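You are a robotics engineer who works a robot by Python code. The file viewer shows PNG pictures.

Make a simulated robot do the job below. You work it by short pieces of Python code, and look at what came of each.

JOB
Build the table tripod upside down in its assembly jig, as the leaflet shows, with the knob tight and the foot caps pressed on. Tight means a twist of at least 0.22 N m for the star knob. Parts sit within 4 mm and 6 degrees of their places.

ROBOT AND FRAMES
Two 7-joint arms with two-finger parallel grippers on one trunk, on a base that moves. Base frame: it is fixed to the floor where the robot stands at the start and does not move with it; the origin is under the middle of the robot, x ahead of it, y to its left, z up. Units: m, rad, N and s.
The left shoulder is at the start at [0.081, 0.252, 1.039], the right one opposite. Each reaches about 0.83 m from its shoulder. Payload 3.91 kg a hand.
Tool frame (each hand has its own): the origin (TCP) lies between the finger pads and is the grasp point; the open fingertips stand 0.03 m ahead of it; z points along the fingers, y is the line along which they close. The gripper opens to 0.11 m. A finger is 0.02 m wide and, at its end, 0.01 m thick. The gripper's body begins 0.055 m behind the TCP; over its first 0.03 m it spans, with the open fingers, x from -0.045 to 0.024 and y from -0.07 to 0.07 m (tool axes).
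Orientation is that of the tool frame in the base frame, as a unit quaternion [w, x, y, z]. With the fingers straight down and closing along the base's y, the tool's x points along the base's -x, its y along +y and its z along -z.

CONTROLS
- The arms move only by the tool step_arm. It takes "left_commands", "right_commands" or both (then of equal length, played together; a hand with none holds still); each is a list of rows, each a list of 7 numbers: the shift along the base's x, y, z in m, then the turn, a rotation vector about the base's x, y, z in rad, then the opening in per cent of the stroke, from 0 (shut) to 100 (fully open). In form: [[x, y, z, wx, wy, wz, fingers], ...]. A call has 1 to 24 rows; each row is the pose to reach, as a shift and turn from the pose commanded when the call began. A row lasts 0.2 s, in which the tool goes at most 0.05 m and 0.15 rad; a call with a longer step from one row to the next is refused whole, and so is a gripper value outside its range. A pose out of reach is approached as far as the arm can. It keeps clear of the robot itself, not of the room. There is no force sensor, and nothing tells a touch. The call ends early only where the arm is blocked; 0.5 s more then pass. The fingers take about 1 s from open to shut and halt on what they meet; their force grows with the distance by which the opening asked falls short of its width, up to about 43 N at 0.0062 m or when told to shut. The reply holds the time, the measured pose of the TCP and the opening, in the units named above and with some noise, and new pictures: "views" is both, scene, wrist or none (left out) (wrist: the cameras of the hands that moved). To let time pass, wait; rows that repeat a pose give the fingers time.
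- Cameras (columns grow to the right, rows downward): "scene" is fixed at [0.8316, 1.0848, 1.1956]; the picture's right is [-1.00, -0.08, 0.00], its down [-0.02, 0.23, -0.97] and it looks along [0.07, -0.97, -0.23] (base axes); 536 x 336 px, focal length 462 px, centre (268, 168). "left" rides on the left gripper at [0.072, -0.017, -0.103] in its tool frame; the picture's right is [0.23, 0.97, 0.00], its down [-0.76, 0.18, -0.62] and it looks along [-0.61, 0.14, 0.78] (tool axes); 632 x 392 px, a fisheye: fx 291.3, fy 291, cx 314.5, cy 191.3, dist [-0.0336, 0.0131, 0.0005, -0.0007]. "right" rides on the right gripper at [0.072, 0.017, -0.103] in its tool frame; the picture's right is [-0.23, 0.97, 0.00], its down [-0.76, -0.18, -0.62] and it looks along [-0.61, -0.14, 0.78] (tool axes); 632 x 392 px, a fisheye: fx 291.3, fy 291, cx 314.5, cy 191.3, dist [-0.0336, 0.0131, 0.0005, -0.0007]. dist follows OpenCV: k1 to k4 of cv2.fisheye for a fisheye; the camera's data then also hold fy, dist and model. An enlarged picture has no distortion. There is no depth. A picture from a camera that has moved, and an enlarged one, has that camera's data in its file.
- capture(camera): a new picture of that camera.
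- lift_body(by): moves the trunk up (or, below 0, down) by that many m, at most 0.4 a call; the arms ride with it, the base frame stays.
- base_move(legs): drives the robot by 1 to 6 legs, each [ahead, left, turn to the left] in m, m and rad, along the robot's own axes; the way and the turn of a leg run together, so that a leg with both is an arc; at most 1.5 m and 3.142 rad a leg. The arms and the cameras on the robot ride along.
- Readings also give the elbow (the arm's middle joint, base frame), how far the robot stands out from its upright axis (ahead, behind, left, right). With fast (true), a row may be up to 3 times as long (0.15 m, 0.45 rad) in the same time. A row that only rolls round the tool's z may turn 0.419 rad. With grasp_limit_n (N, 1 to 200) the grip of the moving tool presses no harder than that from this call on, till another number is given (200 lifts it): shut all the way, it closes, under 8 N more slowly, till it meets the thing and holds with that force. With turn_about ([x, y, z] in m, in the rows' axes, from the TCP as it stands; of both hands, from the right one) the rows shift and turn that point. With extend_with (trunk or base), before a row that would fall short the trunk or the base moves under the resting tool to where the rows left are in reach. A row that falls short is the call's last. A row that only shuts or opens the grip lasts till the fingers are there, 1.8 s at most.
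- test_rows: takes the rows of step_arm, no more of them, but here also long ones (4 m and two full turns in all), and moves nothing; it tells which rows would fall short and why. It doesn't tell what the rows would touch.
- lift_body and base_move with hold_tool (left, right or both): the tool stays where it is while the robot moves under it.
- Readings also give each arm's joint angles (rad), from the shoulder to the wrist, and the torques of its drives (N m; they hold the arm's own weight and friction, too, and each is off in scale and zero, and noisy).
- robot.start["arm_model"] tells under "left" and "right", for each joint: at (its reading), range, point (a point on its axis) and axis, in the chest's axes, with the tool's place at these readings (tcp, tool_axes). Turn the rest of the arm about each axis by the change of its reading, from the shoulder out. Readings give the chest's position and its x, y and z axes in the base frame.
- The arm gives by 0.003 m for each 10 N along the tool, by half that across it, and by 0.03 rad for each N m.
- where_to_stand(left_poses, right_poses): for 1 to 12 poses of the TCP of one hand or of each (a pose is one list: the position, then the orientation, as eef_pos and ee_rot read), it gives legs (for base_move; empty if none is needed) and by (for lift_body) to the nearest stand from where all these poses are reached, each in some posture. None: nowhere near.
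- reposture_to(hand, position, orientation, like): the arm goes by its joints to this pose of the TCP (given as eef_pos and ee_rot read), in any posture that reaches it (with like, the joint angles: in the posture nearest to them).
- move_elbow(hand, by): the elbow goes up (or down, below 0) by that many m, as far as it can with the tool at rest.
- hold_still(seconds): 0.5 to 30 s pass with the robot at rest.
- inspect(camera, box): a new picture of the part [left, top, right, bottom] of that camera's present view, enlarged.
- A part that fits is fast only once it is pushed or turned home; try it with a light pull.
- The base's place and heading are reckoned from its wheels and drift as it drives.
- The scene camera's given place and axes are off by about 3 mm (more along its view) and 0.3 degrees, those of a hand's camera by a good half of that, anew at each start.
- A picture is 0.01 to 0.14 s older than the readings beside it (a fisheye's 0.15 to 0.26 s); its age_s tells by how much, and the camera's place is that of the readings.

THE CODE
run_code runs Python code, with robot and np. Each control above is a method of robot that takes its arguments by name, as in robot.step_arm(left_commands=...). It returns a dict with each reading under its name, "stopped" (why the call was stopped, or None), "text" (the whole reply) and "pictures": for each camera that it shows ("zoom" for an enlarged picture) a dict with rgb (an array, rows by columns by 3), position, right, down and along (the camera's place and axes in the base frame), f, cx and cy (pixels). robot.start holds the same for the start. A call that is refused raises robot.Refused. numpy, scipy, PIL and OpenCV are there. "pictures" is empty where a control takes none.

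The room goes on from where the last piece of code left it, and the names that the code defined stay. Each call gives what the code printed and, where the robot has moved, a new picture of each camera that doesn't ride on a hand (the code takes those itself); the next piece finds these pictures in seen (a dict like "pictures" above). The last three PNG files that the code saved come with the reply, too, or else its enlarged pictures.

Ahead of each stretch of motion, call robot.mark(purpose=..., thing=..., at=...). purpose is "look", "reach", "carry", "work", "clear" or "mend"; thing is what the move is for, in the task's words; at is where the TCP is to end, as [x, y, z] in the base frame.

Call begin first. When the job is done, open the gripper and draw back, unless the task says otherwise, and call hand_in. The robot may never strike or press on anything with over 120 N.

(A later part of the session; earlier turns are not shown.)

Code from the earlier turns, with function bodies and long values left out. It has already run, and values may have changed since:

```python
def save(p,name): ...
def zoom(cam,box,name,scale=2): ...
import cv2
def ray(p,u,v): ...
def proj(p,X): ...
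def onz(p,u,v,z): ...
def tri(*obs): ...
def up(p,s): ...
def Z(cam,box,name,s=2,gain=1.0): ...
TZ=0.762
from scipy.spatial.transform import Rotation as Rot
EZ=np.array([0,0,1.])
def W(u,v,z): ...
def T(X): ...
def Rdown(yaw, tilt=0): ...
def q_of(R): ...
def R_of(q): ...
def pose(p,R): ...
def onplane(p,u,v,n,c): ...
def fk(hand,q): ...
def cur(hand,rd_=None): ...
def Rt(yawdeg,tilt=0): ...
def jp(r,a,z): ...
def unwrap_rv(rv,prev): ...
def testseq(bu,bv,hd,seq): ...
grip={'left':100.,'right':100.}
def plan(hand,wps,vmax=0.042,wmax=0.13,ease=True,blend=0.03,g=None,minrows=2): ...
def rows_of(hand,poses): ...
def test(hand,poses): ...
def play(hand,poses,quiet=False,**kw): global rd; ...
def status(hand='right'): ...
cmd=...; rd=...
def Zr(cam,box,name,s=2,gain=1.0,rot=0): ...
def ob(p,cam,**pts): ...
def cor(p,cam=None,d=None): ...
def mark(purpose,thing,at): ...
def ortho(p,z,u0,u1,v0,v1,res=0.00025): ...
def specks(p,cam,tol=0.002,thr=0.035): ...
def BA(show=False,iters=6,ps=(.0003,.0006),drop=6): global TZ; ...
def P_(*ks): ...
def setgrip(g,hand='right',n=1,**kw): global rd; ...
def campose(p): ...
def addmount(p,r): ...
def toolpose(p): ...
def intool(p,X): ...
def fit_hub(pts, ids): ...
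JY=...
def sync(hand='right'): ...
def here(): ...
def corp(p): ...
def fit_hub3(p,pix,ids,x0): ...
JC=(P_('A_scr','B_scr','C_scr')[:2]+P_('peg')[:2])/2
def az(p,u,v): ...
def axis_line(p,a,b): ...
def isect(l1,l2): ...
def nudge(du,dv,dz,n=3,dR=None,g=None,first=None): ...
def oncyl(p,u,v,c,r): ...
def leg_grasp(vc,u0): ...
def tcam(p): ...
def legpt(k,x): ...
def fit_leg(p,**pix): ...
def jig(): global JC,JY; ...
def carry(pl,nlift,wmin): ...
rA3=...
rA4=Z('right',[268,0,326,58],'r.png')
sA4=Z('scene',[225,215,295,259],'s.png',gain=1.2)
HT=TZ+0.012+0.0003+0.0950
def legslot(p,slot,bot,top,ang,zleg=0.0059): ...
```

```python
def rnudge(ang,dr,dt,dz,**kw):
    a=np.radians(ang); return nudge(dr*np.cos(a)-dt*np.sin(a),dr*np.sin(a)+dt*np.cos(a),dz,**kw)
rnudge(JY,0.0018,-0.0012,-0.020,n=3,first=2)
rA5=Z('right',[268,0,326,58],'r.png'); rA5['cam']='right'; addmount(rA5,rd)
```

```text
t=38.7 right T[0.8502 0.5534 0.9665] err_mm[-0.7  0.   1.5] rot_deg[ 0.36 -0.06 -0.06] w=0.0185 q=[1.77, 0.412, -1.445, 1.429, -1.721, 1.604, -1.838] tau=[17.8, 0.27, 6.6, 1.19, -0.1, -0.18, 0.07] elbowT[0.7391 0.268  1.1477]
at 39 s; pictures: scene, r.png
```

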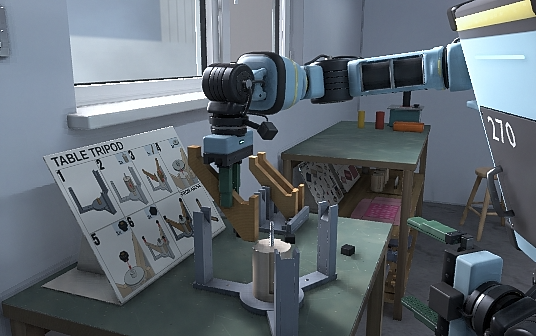

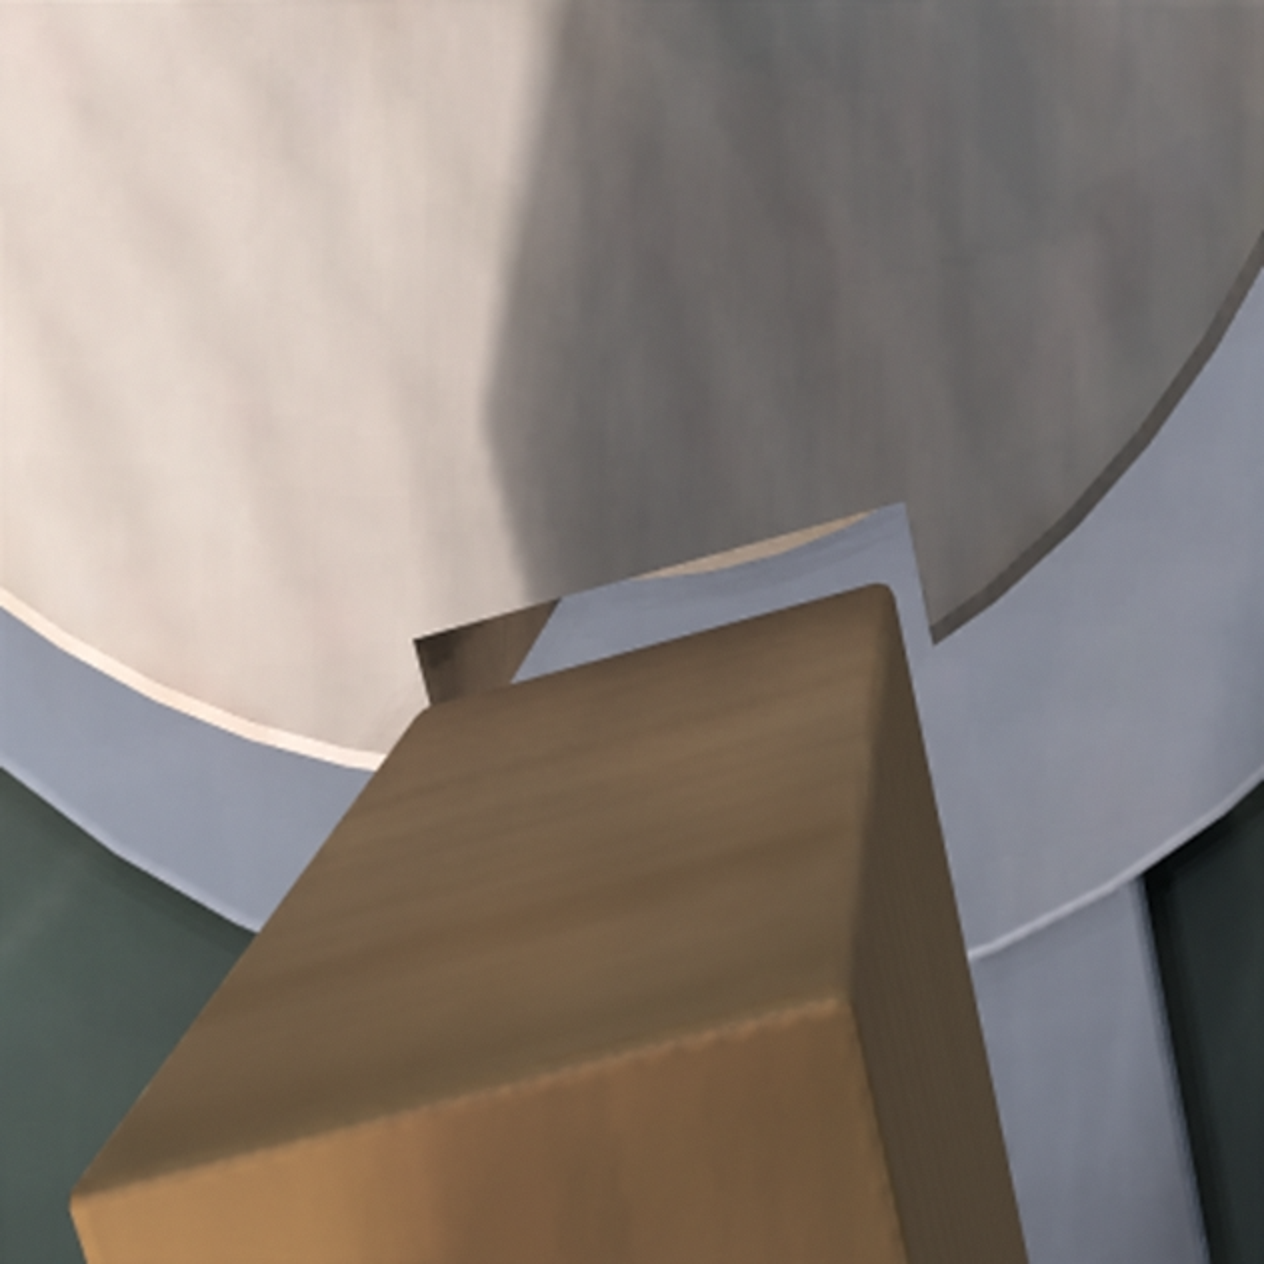

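```python
legslot(rA5,[(413,639),(905,503)],[(420,709),(891,580)],[(69,1199),(848,993)],JY)
```

```text
TCP [85.5609 -1.9008] 0.9648238677119149 gap 0.0032425245717563334 rot [ 0.3834 -0.0495  0.097 ]
slot mid [29.34 -0.21] w 19.92 skew deg 0.05
bot mid [31.32 -0.69] w 18.87 skew deg 0.05
top mid [31.2  -0.95] w 18.48 skew deg 0.23
at 39 s; pictures: none, as the robot has not moved
```

```python
def slide(ang,dr0,dt0,dr1,depth):
    p,R=cmd['right']; a=np.radians(ang); e=W(np.cos(a),np.sin(a),0); n=W(-np.sin(a),np.cos(a),0); out=[]
    zs=[0.001,0.004,0.010,0.021,0.036,0.051,0.063,0.071,0.0755,0.078]
    for k,z in enumerate(zs):
        f=np.clip((z-0.03)/0.04,0,1)
        out.append((p+e*(dr0+dr1*f)+n*dt0-EZ*z*depth/0.078,R,0))
    return play('right',out)
slide(JY,-0.0003,0.0005,-0.0006,0.078)
rA6=Z('right',[220,0,440,240],'r.png'); rA6['cam']='right'; addmount(rA6,rd); print(T(toolpose(rA6)[0]))
sA6=Z('scene',[180,180,310,300],'s.png',gain=1.2); sA6['cam']='scene'
```

```text
t=41.2 right T[0.8505 0.5547 0.8865] err_mm[ 0.4  0.8 -0.5] rot_deg[ 0.36 -0.06  0.05] w=0.0185 q=[1.656, 0.391, -1.503, 1.367, -1.806, 1.478, -1.868] tau=[17.38, 0.31, 5.6, 0.88, -0.26, 0.46, 0.08] elbowT[0.7289 0.2699 1.1116]
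[0.8496 0.5537 0.8866]
at 41 s; pictures: scene, r.png, s.png
```

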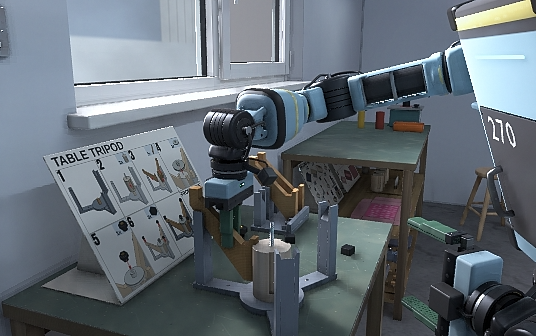

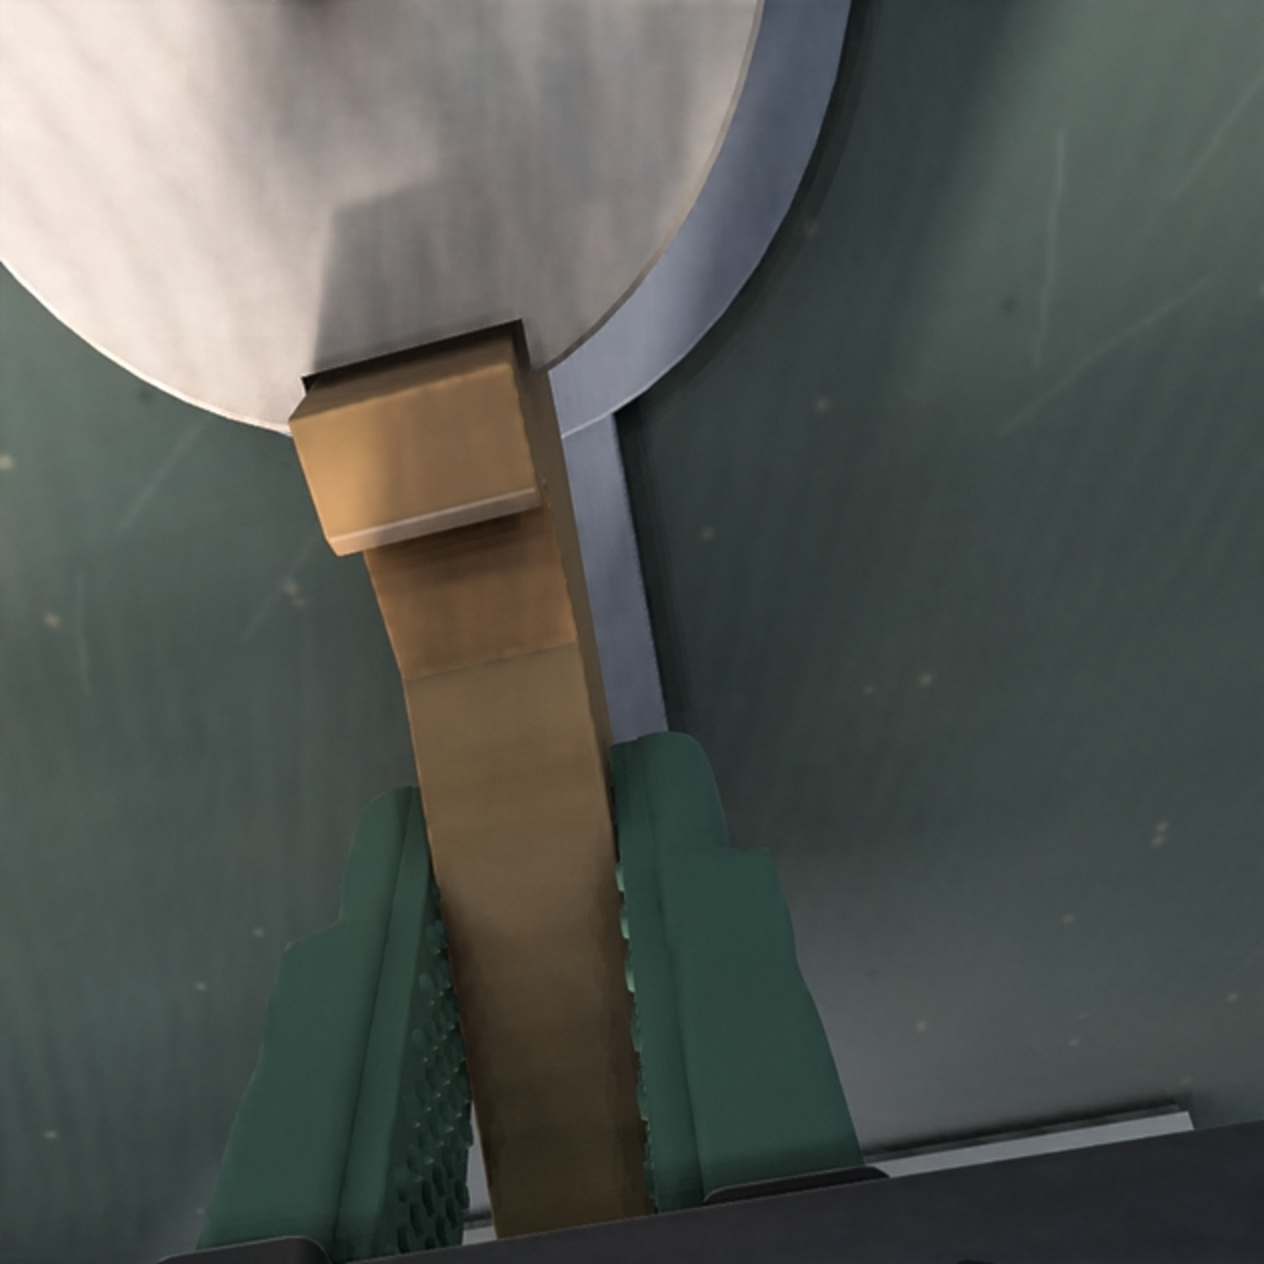

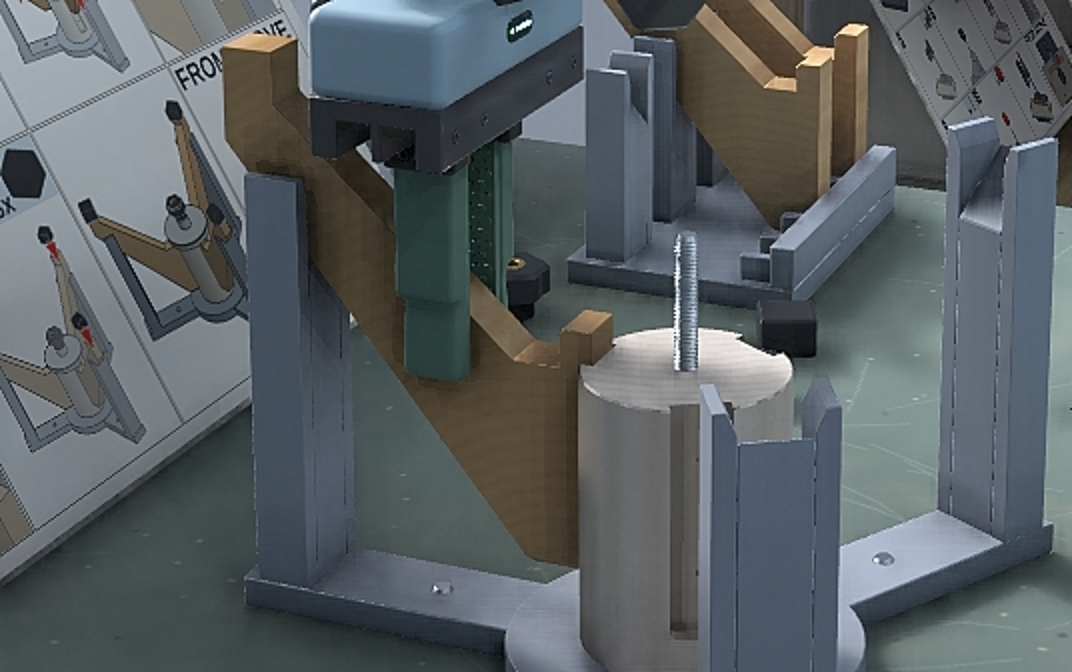

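```python
legslot(rA6,[(301,377),(522,319)],[],[(289,422),(509,364)],JY)
sA7=Z('scene',[215,235,290,290],'s.png',gain=1.3); sA7['cam']='scene'
sA8=Z('scene',[180,180,250,230],'s2.png',gain=1.3); sA8['cam']='scene'
```

```text
TCP [84.8957 -1.417 ] 0.8865934852789735 gap -0.074987857861185 rot [0.3431 0.0453 0.0995]
slot mid [29.29 -0.23] w 20.0 skew deg -0.08
top mid [30.53 -0.63] w 18.31 skew deg 0.21
at 41 s; pictures: s.png, s2.png
```

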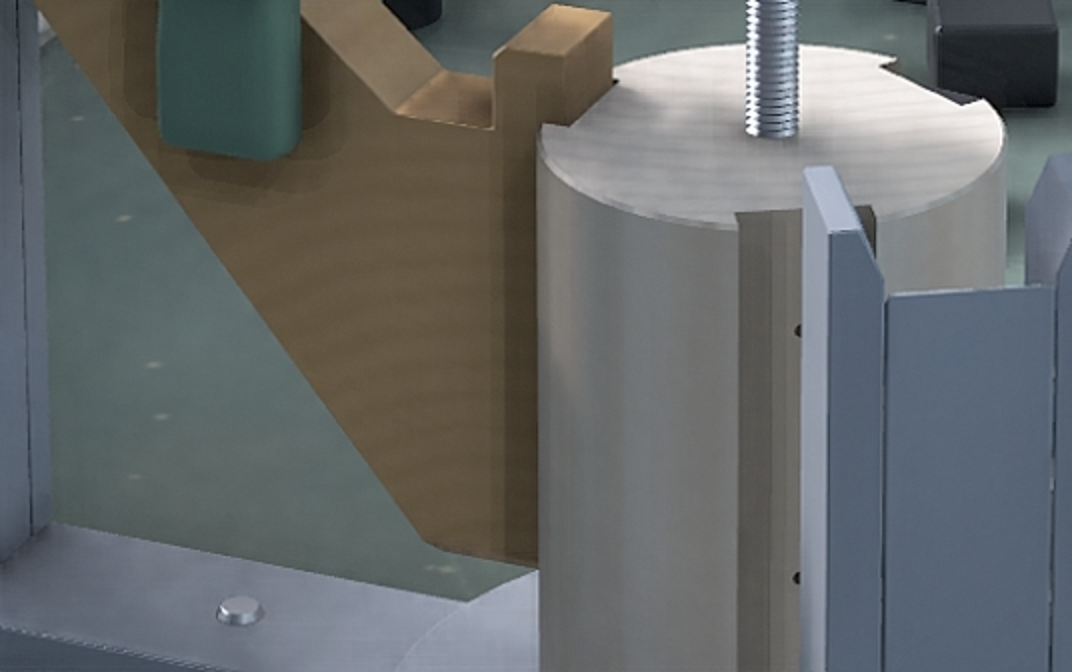

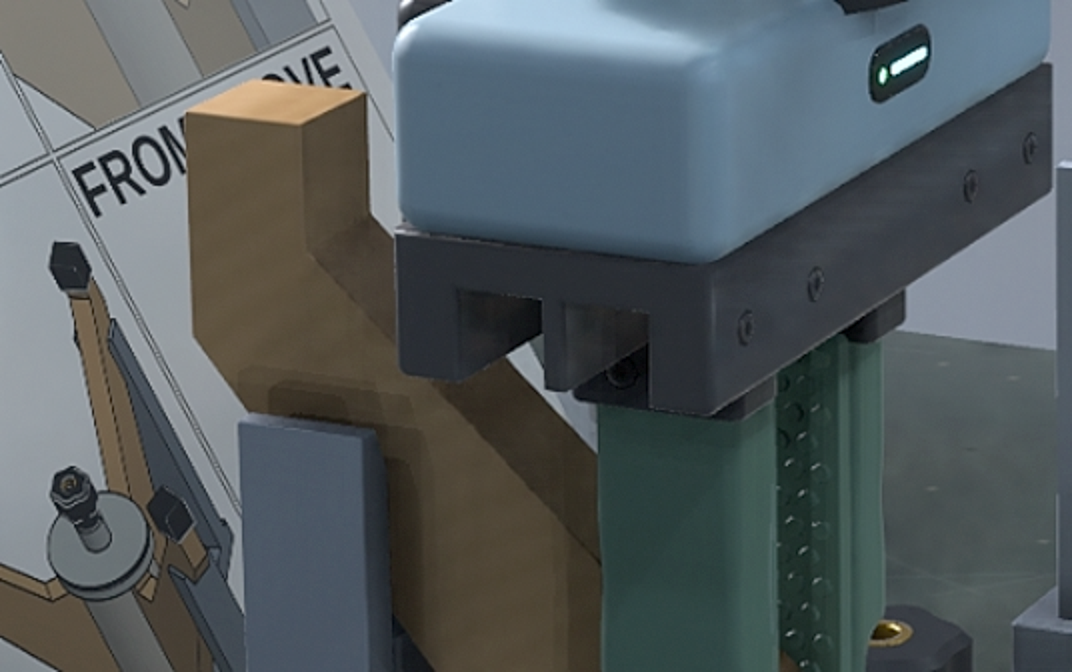

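```python
rnudge(JY,-0.0014,0.0001,-0.0034,n=2)
rA7=Z('right',[220,0,440,240],'r0.png'); rA7['cam']='right'; print(T(toolpose(rA7)[0]))
mark('clear','first leg',cmd['right'][0]+[0,0,0.08])
setgrip(36)
rA8=Z('right',[220,0,440,240],'r.png'); rA8['cam']='right'; print(T(toolpose(rA8)[0]))
sA7=Z('scene',[215,235,290,290],'s.png',gain=1.3); sA7['cam']='scene'
```

```text
t=41.7 right T[0.8489 0.5548 0.8847] err_mm[0.2 0.9 1.1] rot_deg[ 0.37 -0.18  0.05] w=0.0185 q=[1.653, 0.391, -1.506, 1.368, -1.812, 1.475, -1.864] tau=[16.56, -0.06, 6.38, 2.07, -0.08, 0.17, 0.13] elbowT[0.7328 0.273  1.1083]
[0.8487 0.5529 0.8851]
t=42.3 right T[0.8489 0.5529 0.8855] err_mm[ 0.3 -1.1  1.9] rot_deg[ 0.37 -0.18  0.05] w=0.0393 q=[1.651, 0.393, -1.506, 1.374, -1.812, 1.475, -1.861] tau=[16.63, 0.09, 6.27, 1.49, 0.04, -0.14, -0.06] elbowT[0.7295 0.2682 1.1078]
[0.8483 0.5525 0.8848]
at 42 s; pictures: scene, r0.png, r.png, s.png
```

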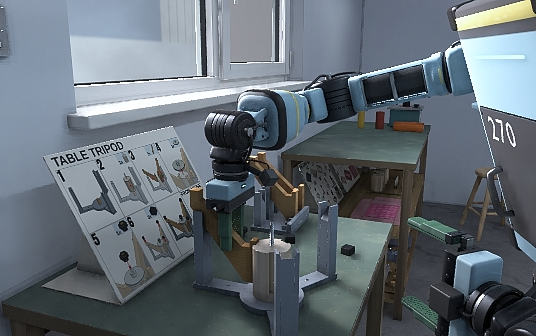

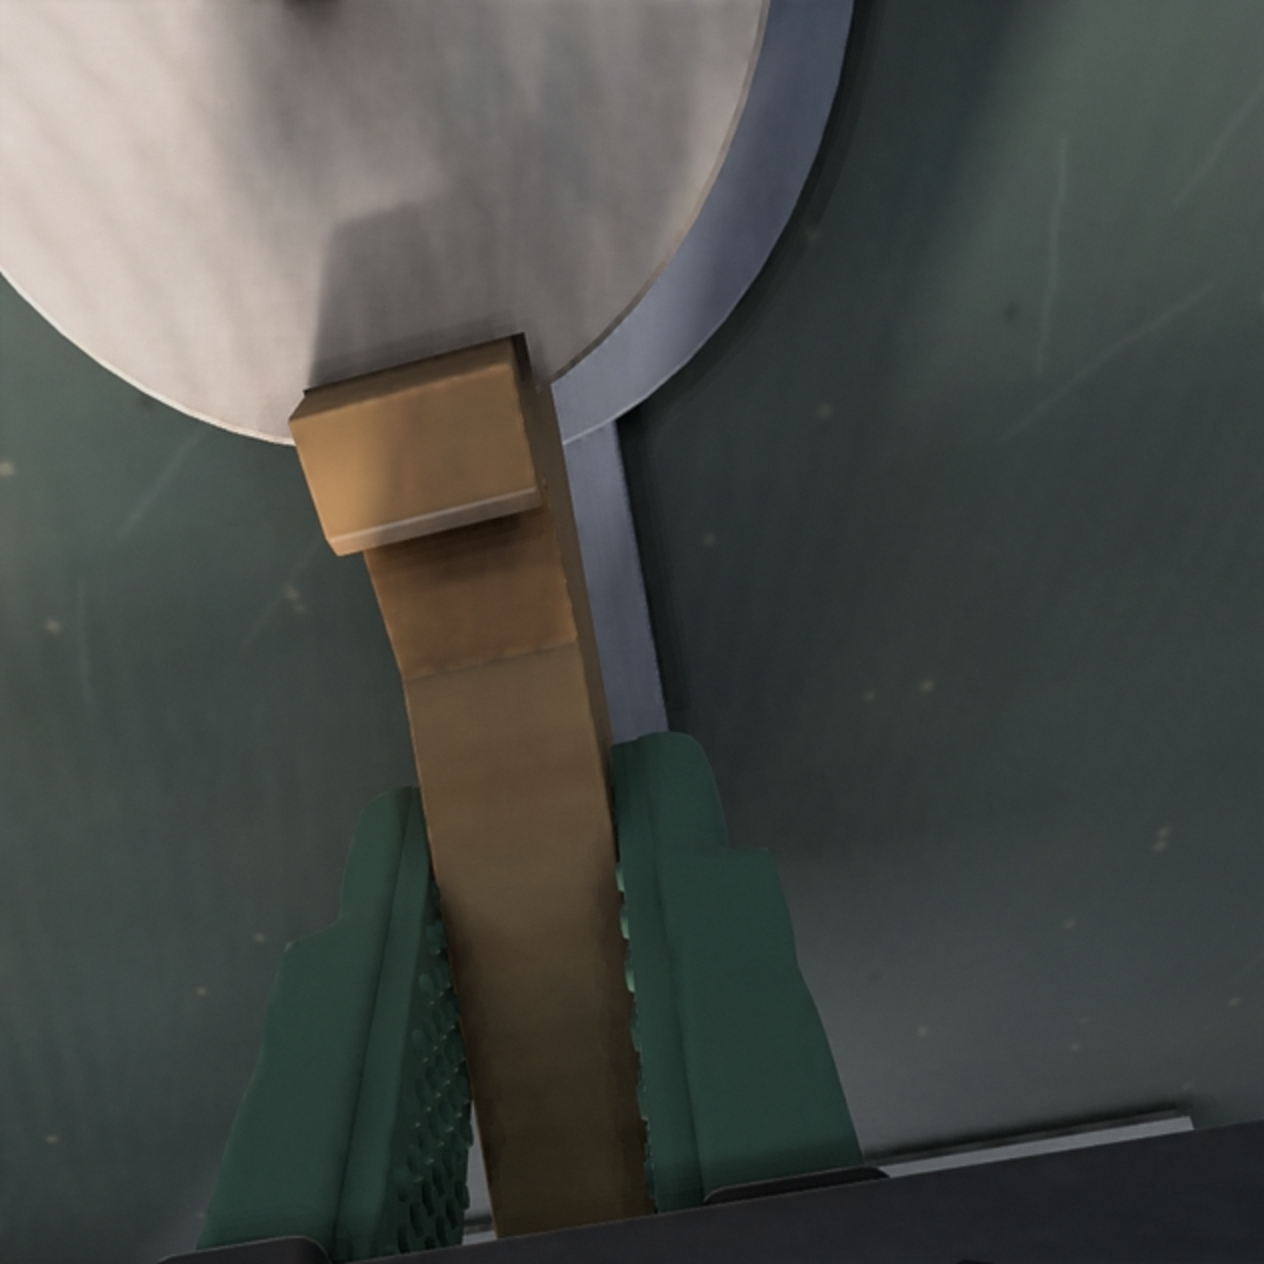

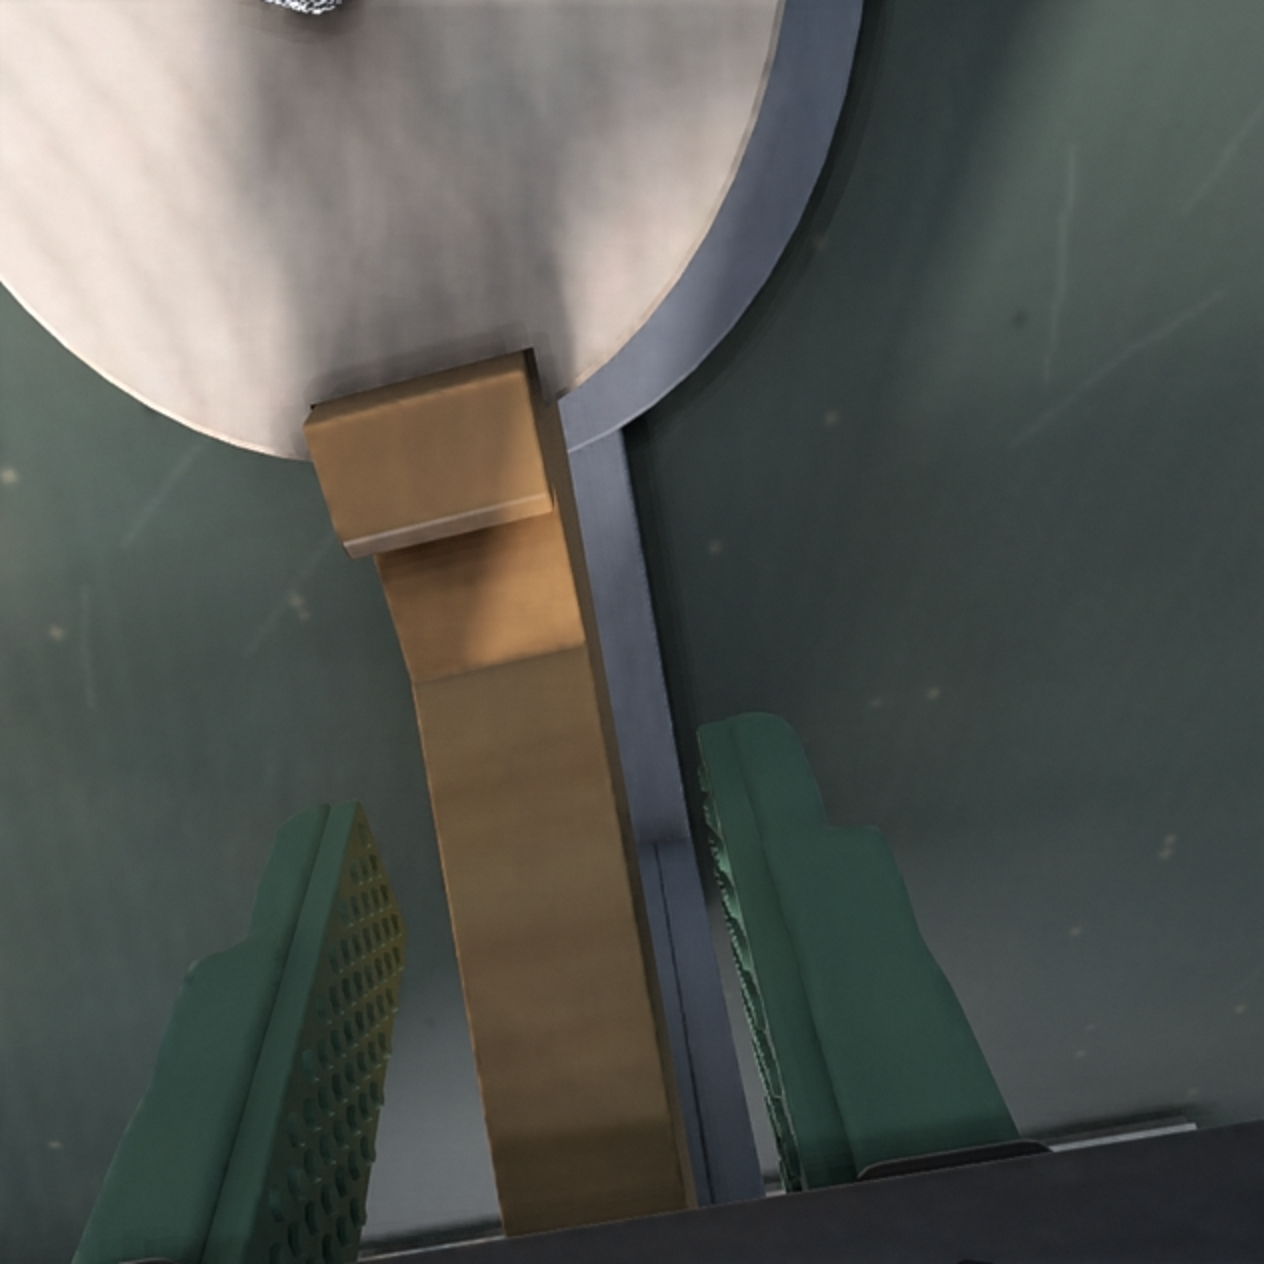

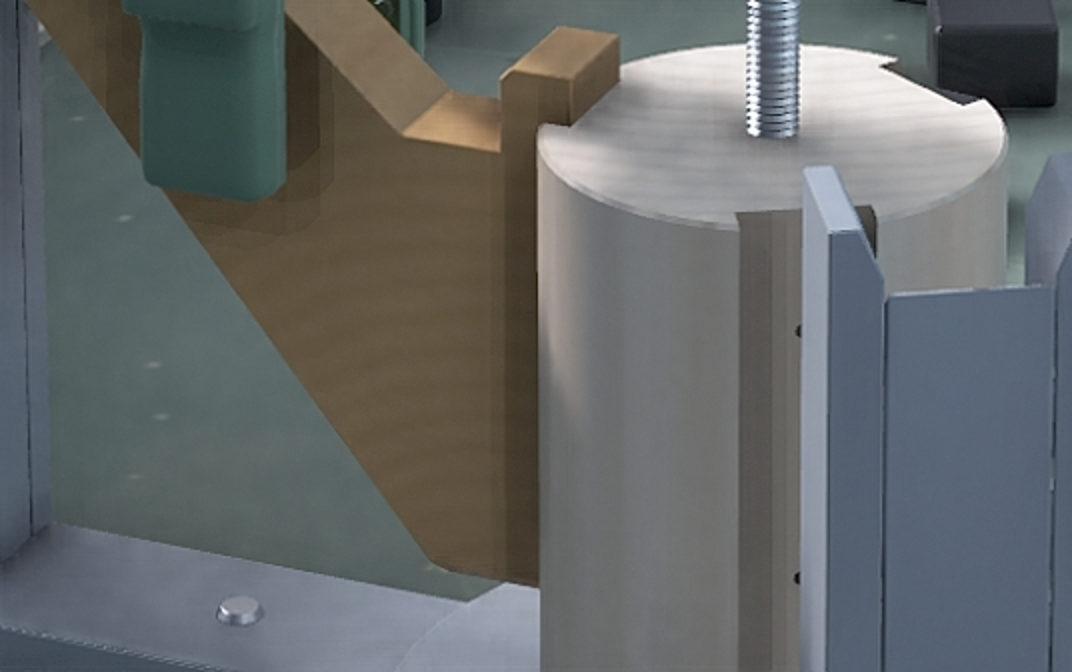

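```python
print(P_('L2_rR','L2_rL'),P_('L2_IR','L2_IL'),P_('L3_rR','L3_rL'),P_('L3_IR','L3_IL'),P_('L1_rR','L1_rL'))
GY=0.0006
p,R=cmd['right']
c2=P_('L2_rR','L2_rL')
pg=W(c2[0]+0.0555,c2[1]-GY,0.866); Rg=Rt(-0.1)
pl=plan('right',[(p+[0,0,0.065],R),(W(0.885,0.33,0.965),Rg),(pg+[0,0,0.08],Rg),(pg,Rg)],blend=0.03)
print(len(pl))
if 'every row' in test('right',pl):
    mark('reach','second leg',pg); play('right',pl)
    rB0=Z('right',[220,0,440,240],'r.png'); rB0['cam']='right'; addmount(rB0,rd); print(T(toolpose(rB0)[0]))
    sB0=Z('scene',[175,180,305,290],'s.png',gain=1.2); sB0['cam']='scene'
```

```text
[0.8433 0.1642 0.8584] [0.9593 0.164  0.9413] [0.8429 0.1063 0.8588] [0.9592 0.1055 0.9413] [0.8436 0.2225 0.8586]
15
t=45.7 right T[0.8976 0.1644 0.8659] err_mm[-1.3  0.9 -0.1] rot_deg[ 0.36 -0.06 -0.24] w=0.0393 q=[1.546, 1.187, -1.459, 1.442, -1.679, 1.307, -2.585] tau=[12.33, 5.86, 6.64, 0.97, -0.17, -0.22, 0.03] elbowT[0.6303 0.0322 1.1392]
[0.8974 0.164  0.8658]
at 46 s; pictures: scene, r.png, s.png
```

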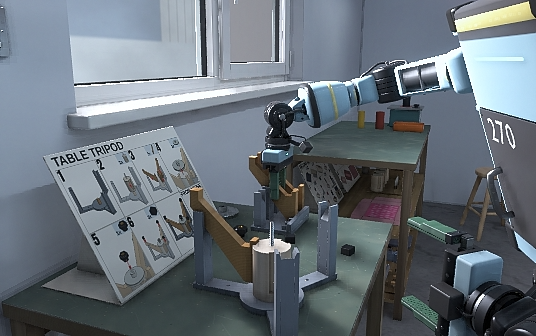

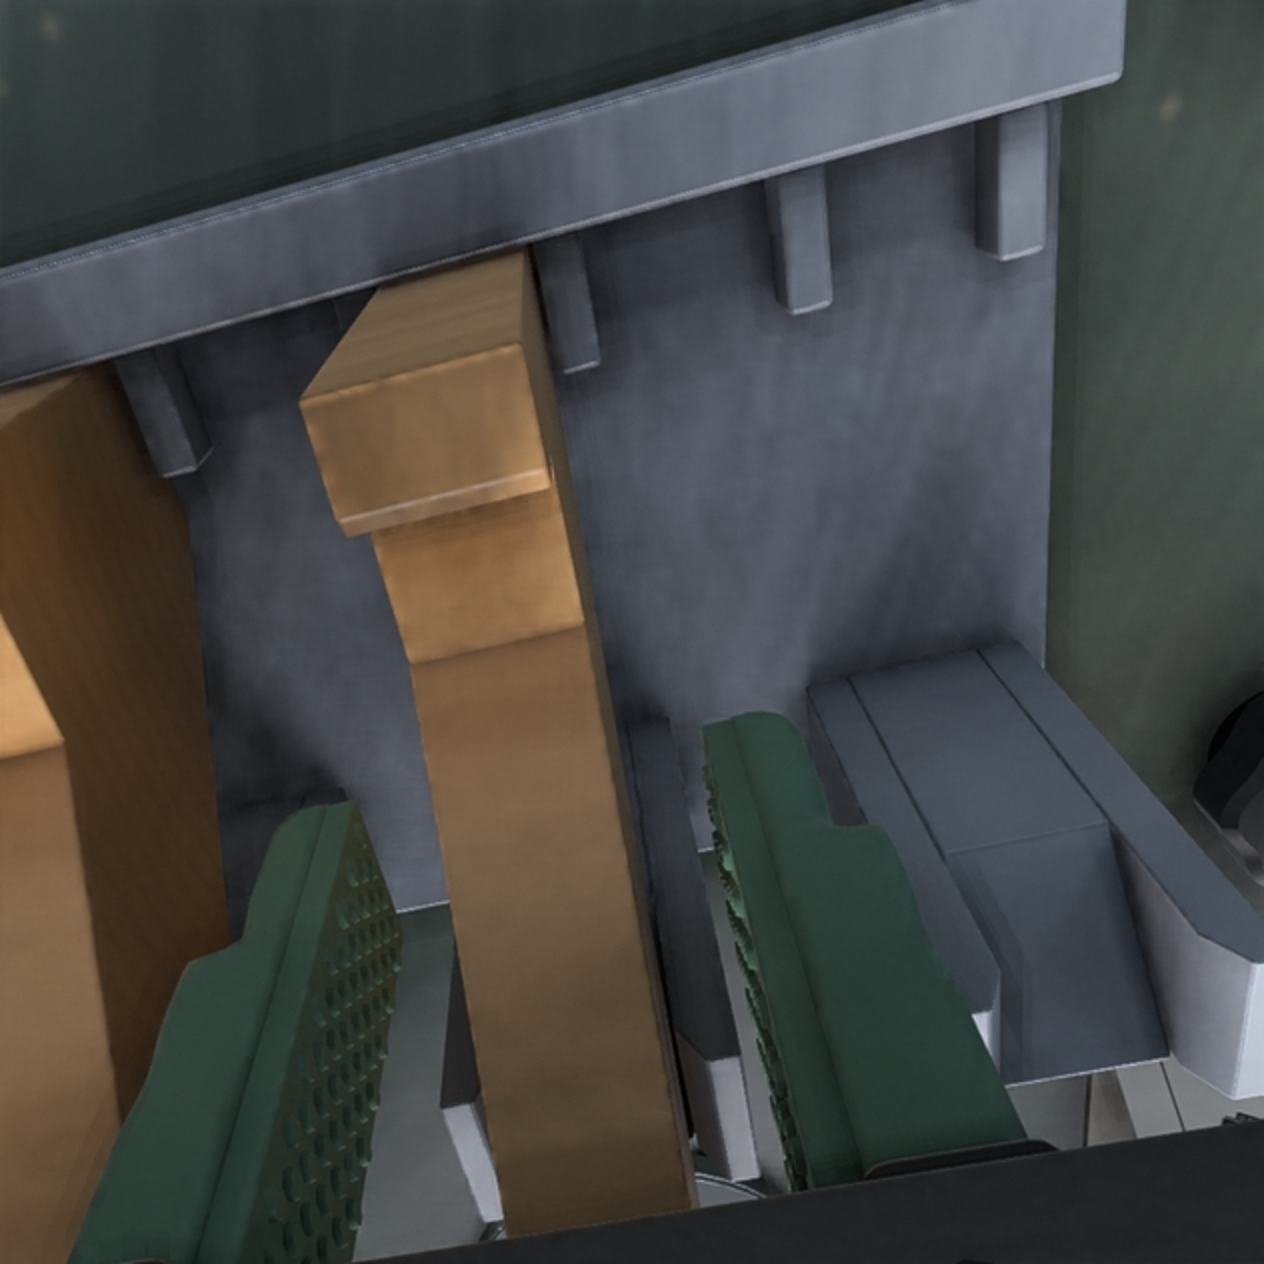

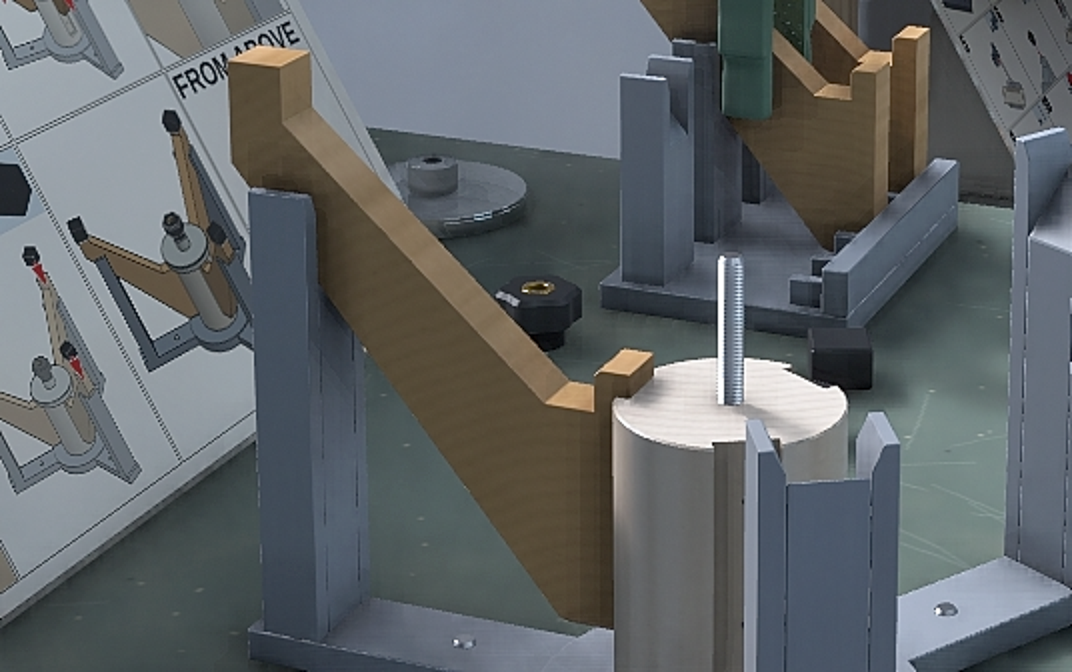

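```python
from scipy.spatial import cKDTree
from matplotlib.path import Path as MPath
```

```text
Traceback (most recent call last):
  File "code53", line 3, in <module>
    from matplotlib.path import Path as MPath
ModuleNotFoundError: No module named 'matplotlib'
at 46 s; pictures: none, as the robot has not moved
```

```python
from scipy.spatial import cKDTree
OUT=np.array([(0,0),(0.0115,0),(0.0115,-0.0133),(0.0274,-0.0133),(0.1157,0.0641),(0.1157,0.0827),(0.1343,0.0827),(0.1343,0.05),(0.021,-0.0872),(0,-0.0872)])
def legcloud():
    pts=[]
    for a in np.arange(0,0.1345,0.003):
        for h in np.arange(-0.0872,0.083,0.003):
            if cv2.pointPolygonTest((OUT*1e3).astype(np.float32),(float(a*1e3),float(h*1e3)),True)>=-0.5: pts+=[(a,s*0.00925,h) for s in (-1,0,1)]
    return np.array(pts)
LC=legcloud()
def box(x0,x1,y0,y1,z0,z1,s=0.004):
    g=[np.linspace(a,b,max(2,int((b-a)/s)+1)) for a,b in ((x0,x1),(y0,y1),(z0,z1))]
    P=np.stack(np.meshgrid(*g,indexing='ij'),-1); m=np.ones(P.shape[:3],bool); m[1:-1,1:-1,1:-1]=False
    return P[m]
def cyl(c,r,z0,z1):
    return np.array([(c[0]+rr*np.cos(a),c[1]+rr*np.sin(a),z) for z in np.linspace(z0,z1,int((z1-z0)/0.004)+2) for rr in ([r] if z<z1 else np.arange(r,0,-0.004)) for a in np.linspace(0,6.283,int(rr*1600)+4)])
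def place(P,c,ang,z=0): return Rot.from_euler('z',np.radians(ang)).apply(P)+[c[0],c[1],z]
ENV={'hub':cyl(JC,0.035,0.774,HT),'stud':cyl(JC,0.004,HT,HT+0.046),'rackbar':box(0.833,0.8435,0.085,0.245,0.76,0.798)}
for k,a in (('A',0),('B',-120),('C',120)): ENV['post'+k]=place(box(0.1335,0.1535,-0.017,0.017,0.77,0.9205),JC,JY+a)
for i,v in enumerate((0.2225,0.1642,0.1063)): ENV['rp%d'%i]=box(0.9145,0.935,v-0.016,v+0.016,0.77,0.865)
ENV['legA']=place(LC+[0.029,0,0],JC,JY,0.877); ENV['leg3']=place(LC,(0.8429,0.1063),-0.3,0.8588)
def handcloud(w):
    return np.vstack([box(-0.045,0.024,-0.07,0.07,-0.10,-0.055,0.006),box(0.055,0.09,0.0,0.035,-0.125,-0.085,0.006)]+[box(-0.01,0.01,*sorted((s*w/2,s*(w/2+0.011))),0.005,0.03) for s in (-1,1)]+[box(-0.013,0.013,*sorted((s*w/2,s*(w/2+0.018))),-0.055,0.005) for s in (-1,1)])
def clear(pl,held=None,w=None,skip=0,skipend=0):
    trees={k:cKDTree(v) for k,v in ENV.items()}; best={}
    ps=[(cmd['right'][0],cmd['right'][1],grip['right'])]+list(pl)
    for i in range(skip,len(ps)-1-skipend):
        for f in (0.33,0.66,1):
            p=ps[i][0]*(1-f)+ps[i+1][0]*f; R=Rot.from_rotvec((ps[i+1][1]*ps[i][1].inv()).as_rotvec()*f)*ps[i][1]
            P=handcloud(w if w is not None else ps[i+1][2]*0.0011)
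            if held is not None: P=np.vstack([P,held])
            P=T(R.apply(P)+p)
            for k,t in trees.items():
                d=t.query(P,distance_upper_bound=0.04)[0].min()
                if d<best.get(k,(1,))[0]: best[k]=(round(float(d),3),i+1)
    return best
xB,e=fit_leg(rB0,rR=(300,402),rL=(520,344),tR=(339,520),tL=(545,468),sR=(411,664),sL=(583,625)); print(xB,e)
heldleg=np.stack([xB[0]-LC[:,0],LC[:,1],xB[2]-LC[:,2]],-1)
p,R=cmd['right']; AB=JY-120; RB=Rt(AB)
nB=W(-np.sin(np.radians(AB)),np.cos(np.radians(AB)),0)
pb=jp(0.0293+xB[0]+0.0012,AB,HT+0.0872+xB[2]+0.012)-nB*0.0006
pl=plan('right',[(p+[0,0,0.095],R),(W(0.83,0.34,1.0),Rt(-60)),(pb+nB*0.03+[0,0,0.018],Rt(AB+4)),(pb,RB)],vmax=0.036,blend=0.025)
print(len(pl),test('right',pl),clear(pl,heldleg,0.0185,skip=2))
```

```text
[0.0553 0.0018 0.0077 0.0016] [-0.6  0.1  0.5  0.5 -1.9  1.5  1.6  2.3 -1.3 -2.4  1.7 -2.9]
21 every row is in reach {'rackbar': (0.029, 3), 'rp0': (0.035, 3), 'rp1': (0.015, 3), 'rp2': (0.035, 3), 'leg3': (0.03, 3), 'hub': (0.012, 21), 'stud': (0.027, 21), 'legA': (0.04, 20), 'postB': (0.038, 21)}
at 46 s; pictures: scene
```

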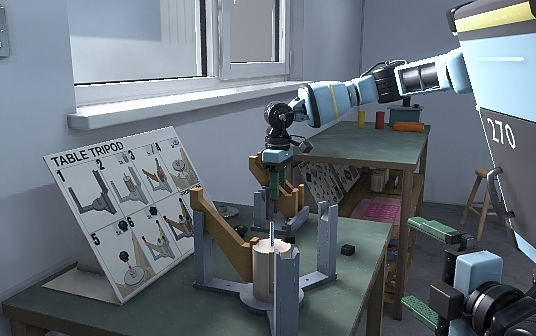

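```python
mark('reach','second leg',cmd['right'][0])
setgrip(0)
t,Rm=here()
p,R=cmd['right']; cmd['right']=(p+W(-0.0005,0.0003,0),Rot.from_rotvec((Rm*R.inv()).as_rotvec()*0.8)*R)
p,R=cmd['right']
pl=plan('right',[(p+[0,0,0.095],R),(W(0.83,0.34,1.0),Rt(-60)),(pb+nB*0.03+[0,0,0.018],Rt(AB+4)),(pb,RB)],vmax=0.036,blend=0.025)
mark('carry','second leg',jp(0.084,AB,0.885))
play('right',pl)
rB3=Z('right',[220,0,440,240],'r.png'); rB3['cam']='right'; addmount(rB3,rd); print(T(toolpose(rB3)[0]))
rB4=Z('right',[268,0,326,58],'r2.png'); rB4['cam']='right'
```

```text
t=46.5 right T[0.8975 0.1644 0.866 ] err_mm[-1.4  0.8  0. ] rot_deg[ 0.36 -0.06 -0.24] w=0.0184 q=[1.546, 1.187, -1.459, 1.443, -1.679, 1.307, -2.583] tau=[11.92, 4.69, 6.13, 1.19, -0.03, 0.01, 0.01] elbowT[0.6303 0.0322 1.1392]
t=51.2 right T[0.7211 0.4805 0.977 ] err_mm[ 0.2 -1.5  1.6] rot_deg[ 0.14 -0.18  0.51] w=0.0184 q=[1.714, 0.688, -1.41, 2.089, -1.707, 1.669, 0.625] tau=[13.17, 1.25, 6.42, 1.0, -0.11, -0.18, -0.04] elbowT[0.7233 0.1729 1.1385]
[0.7205 0.4821 0.9772]
at 51 s; pictures: scene, r.png, r2.png
```

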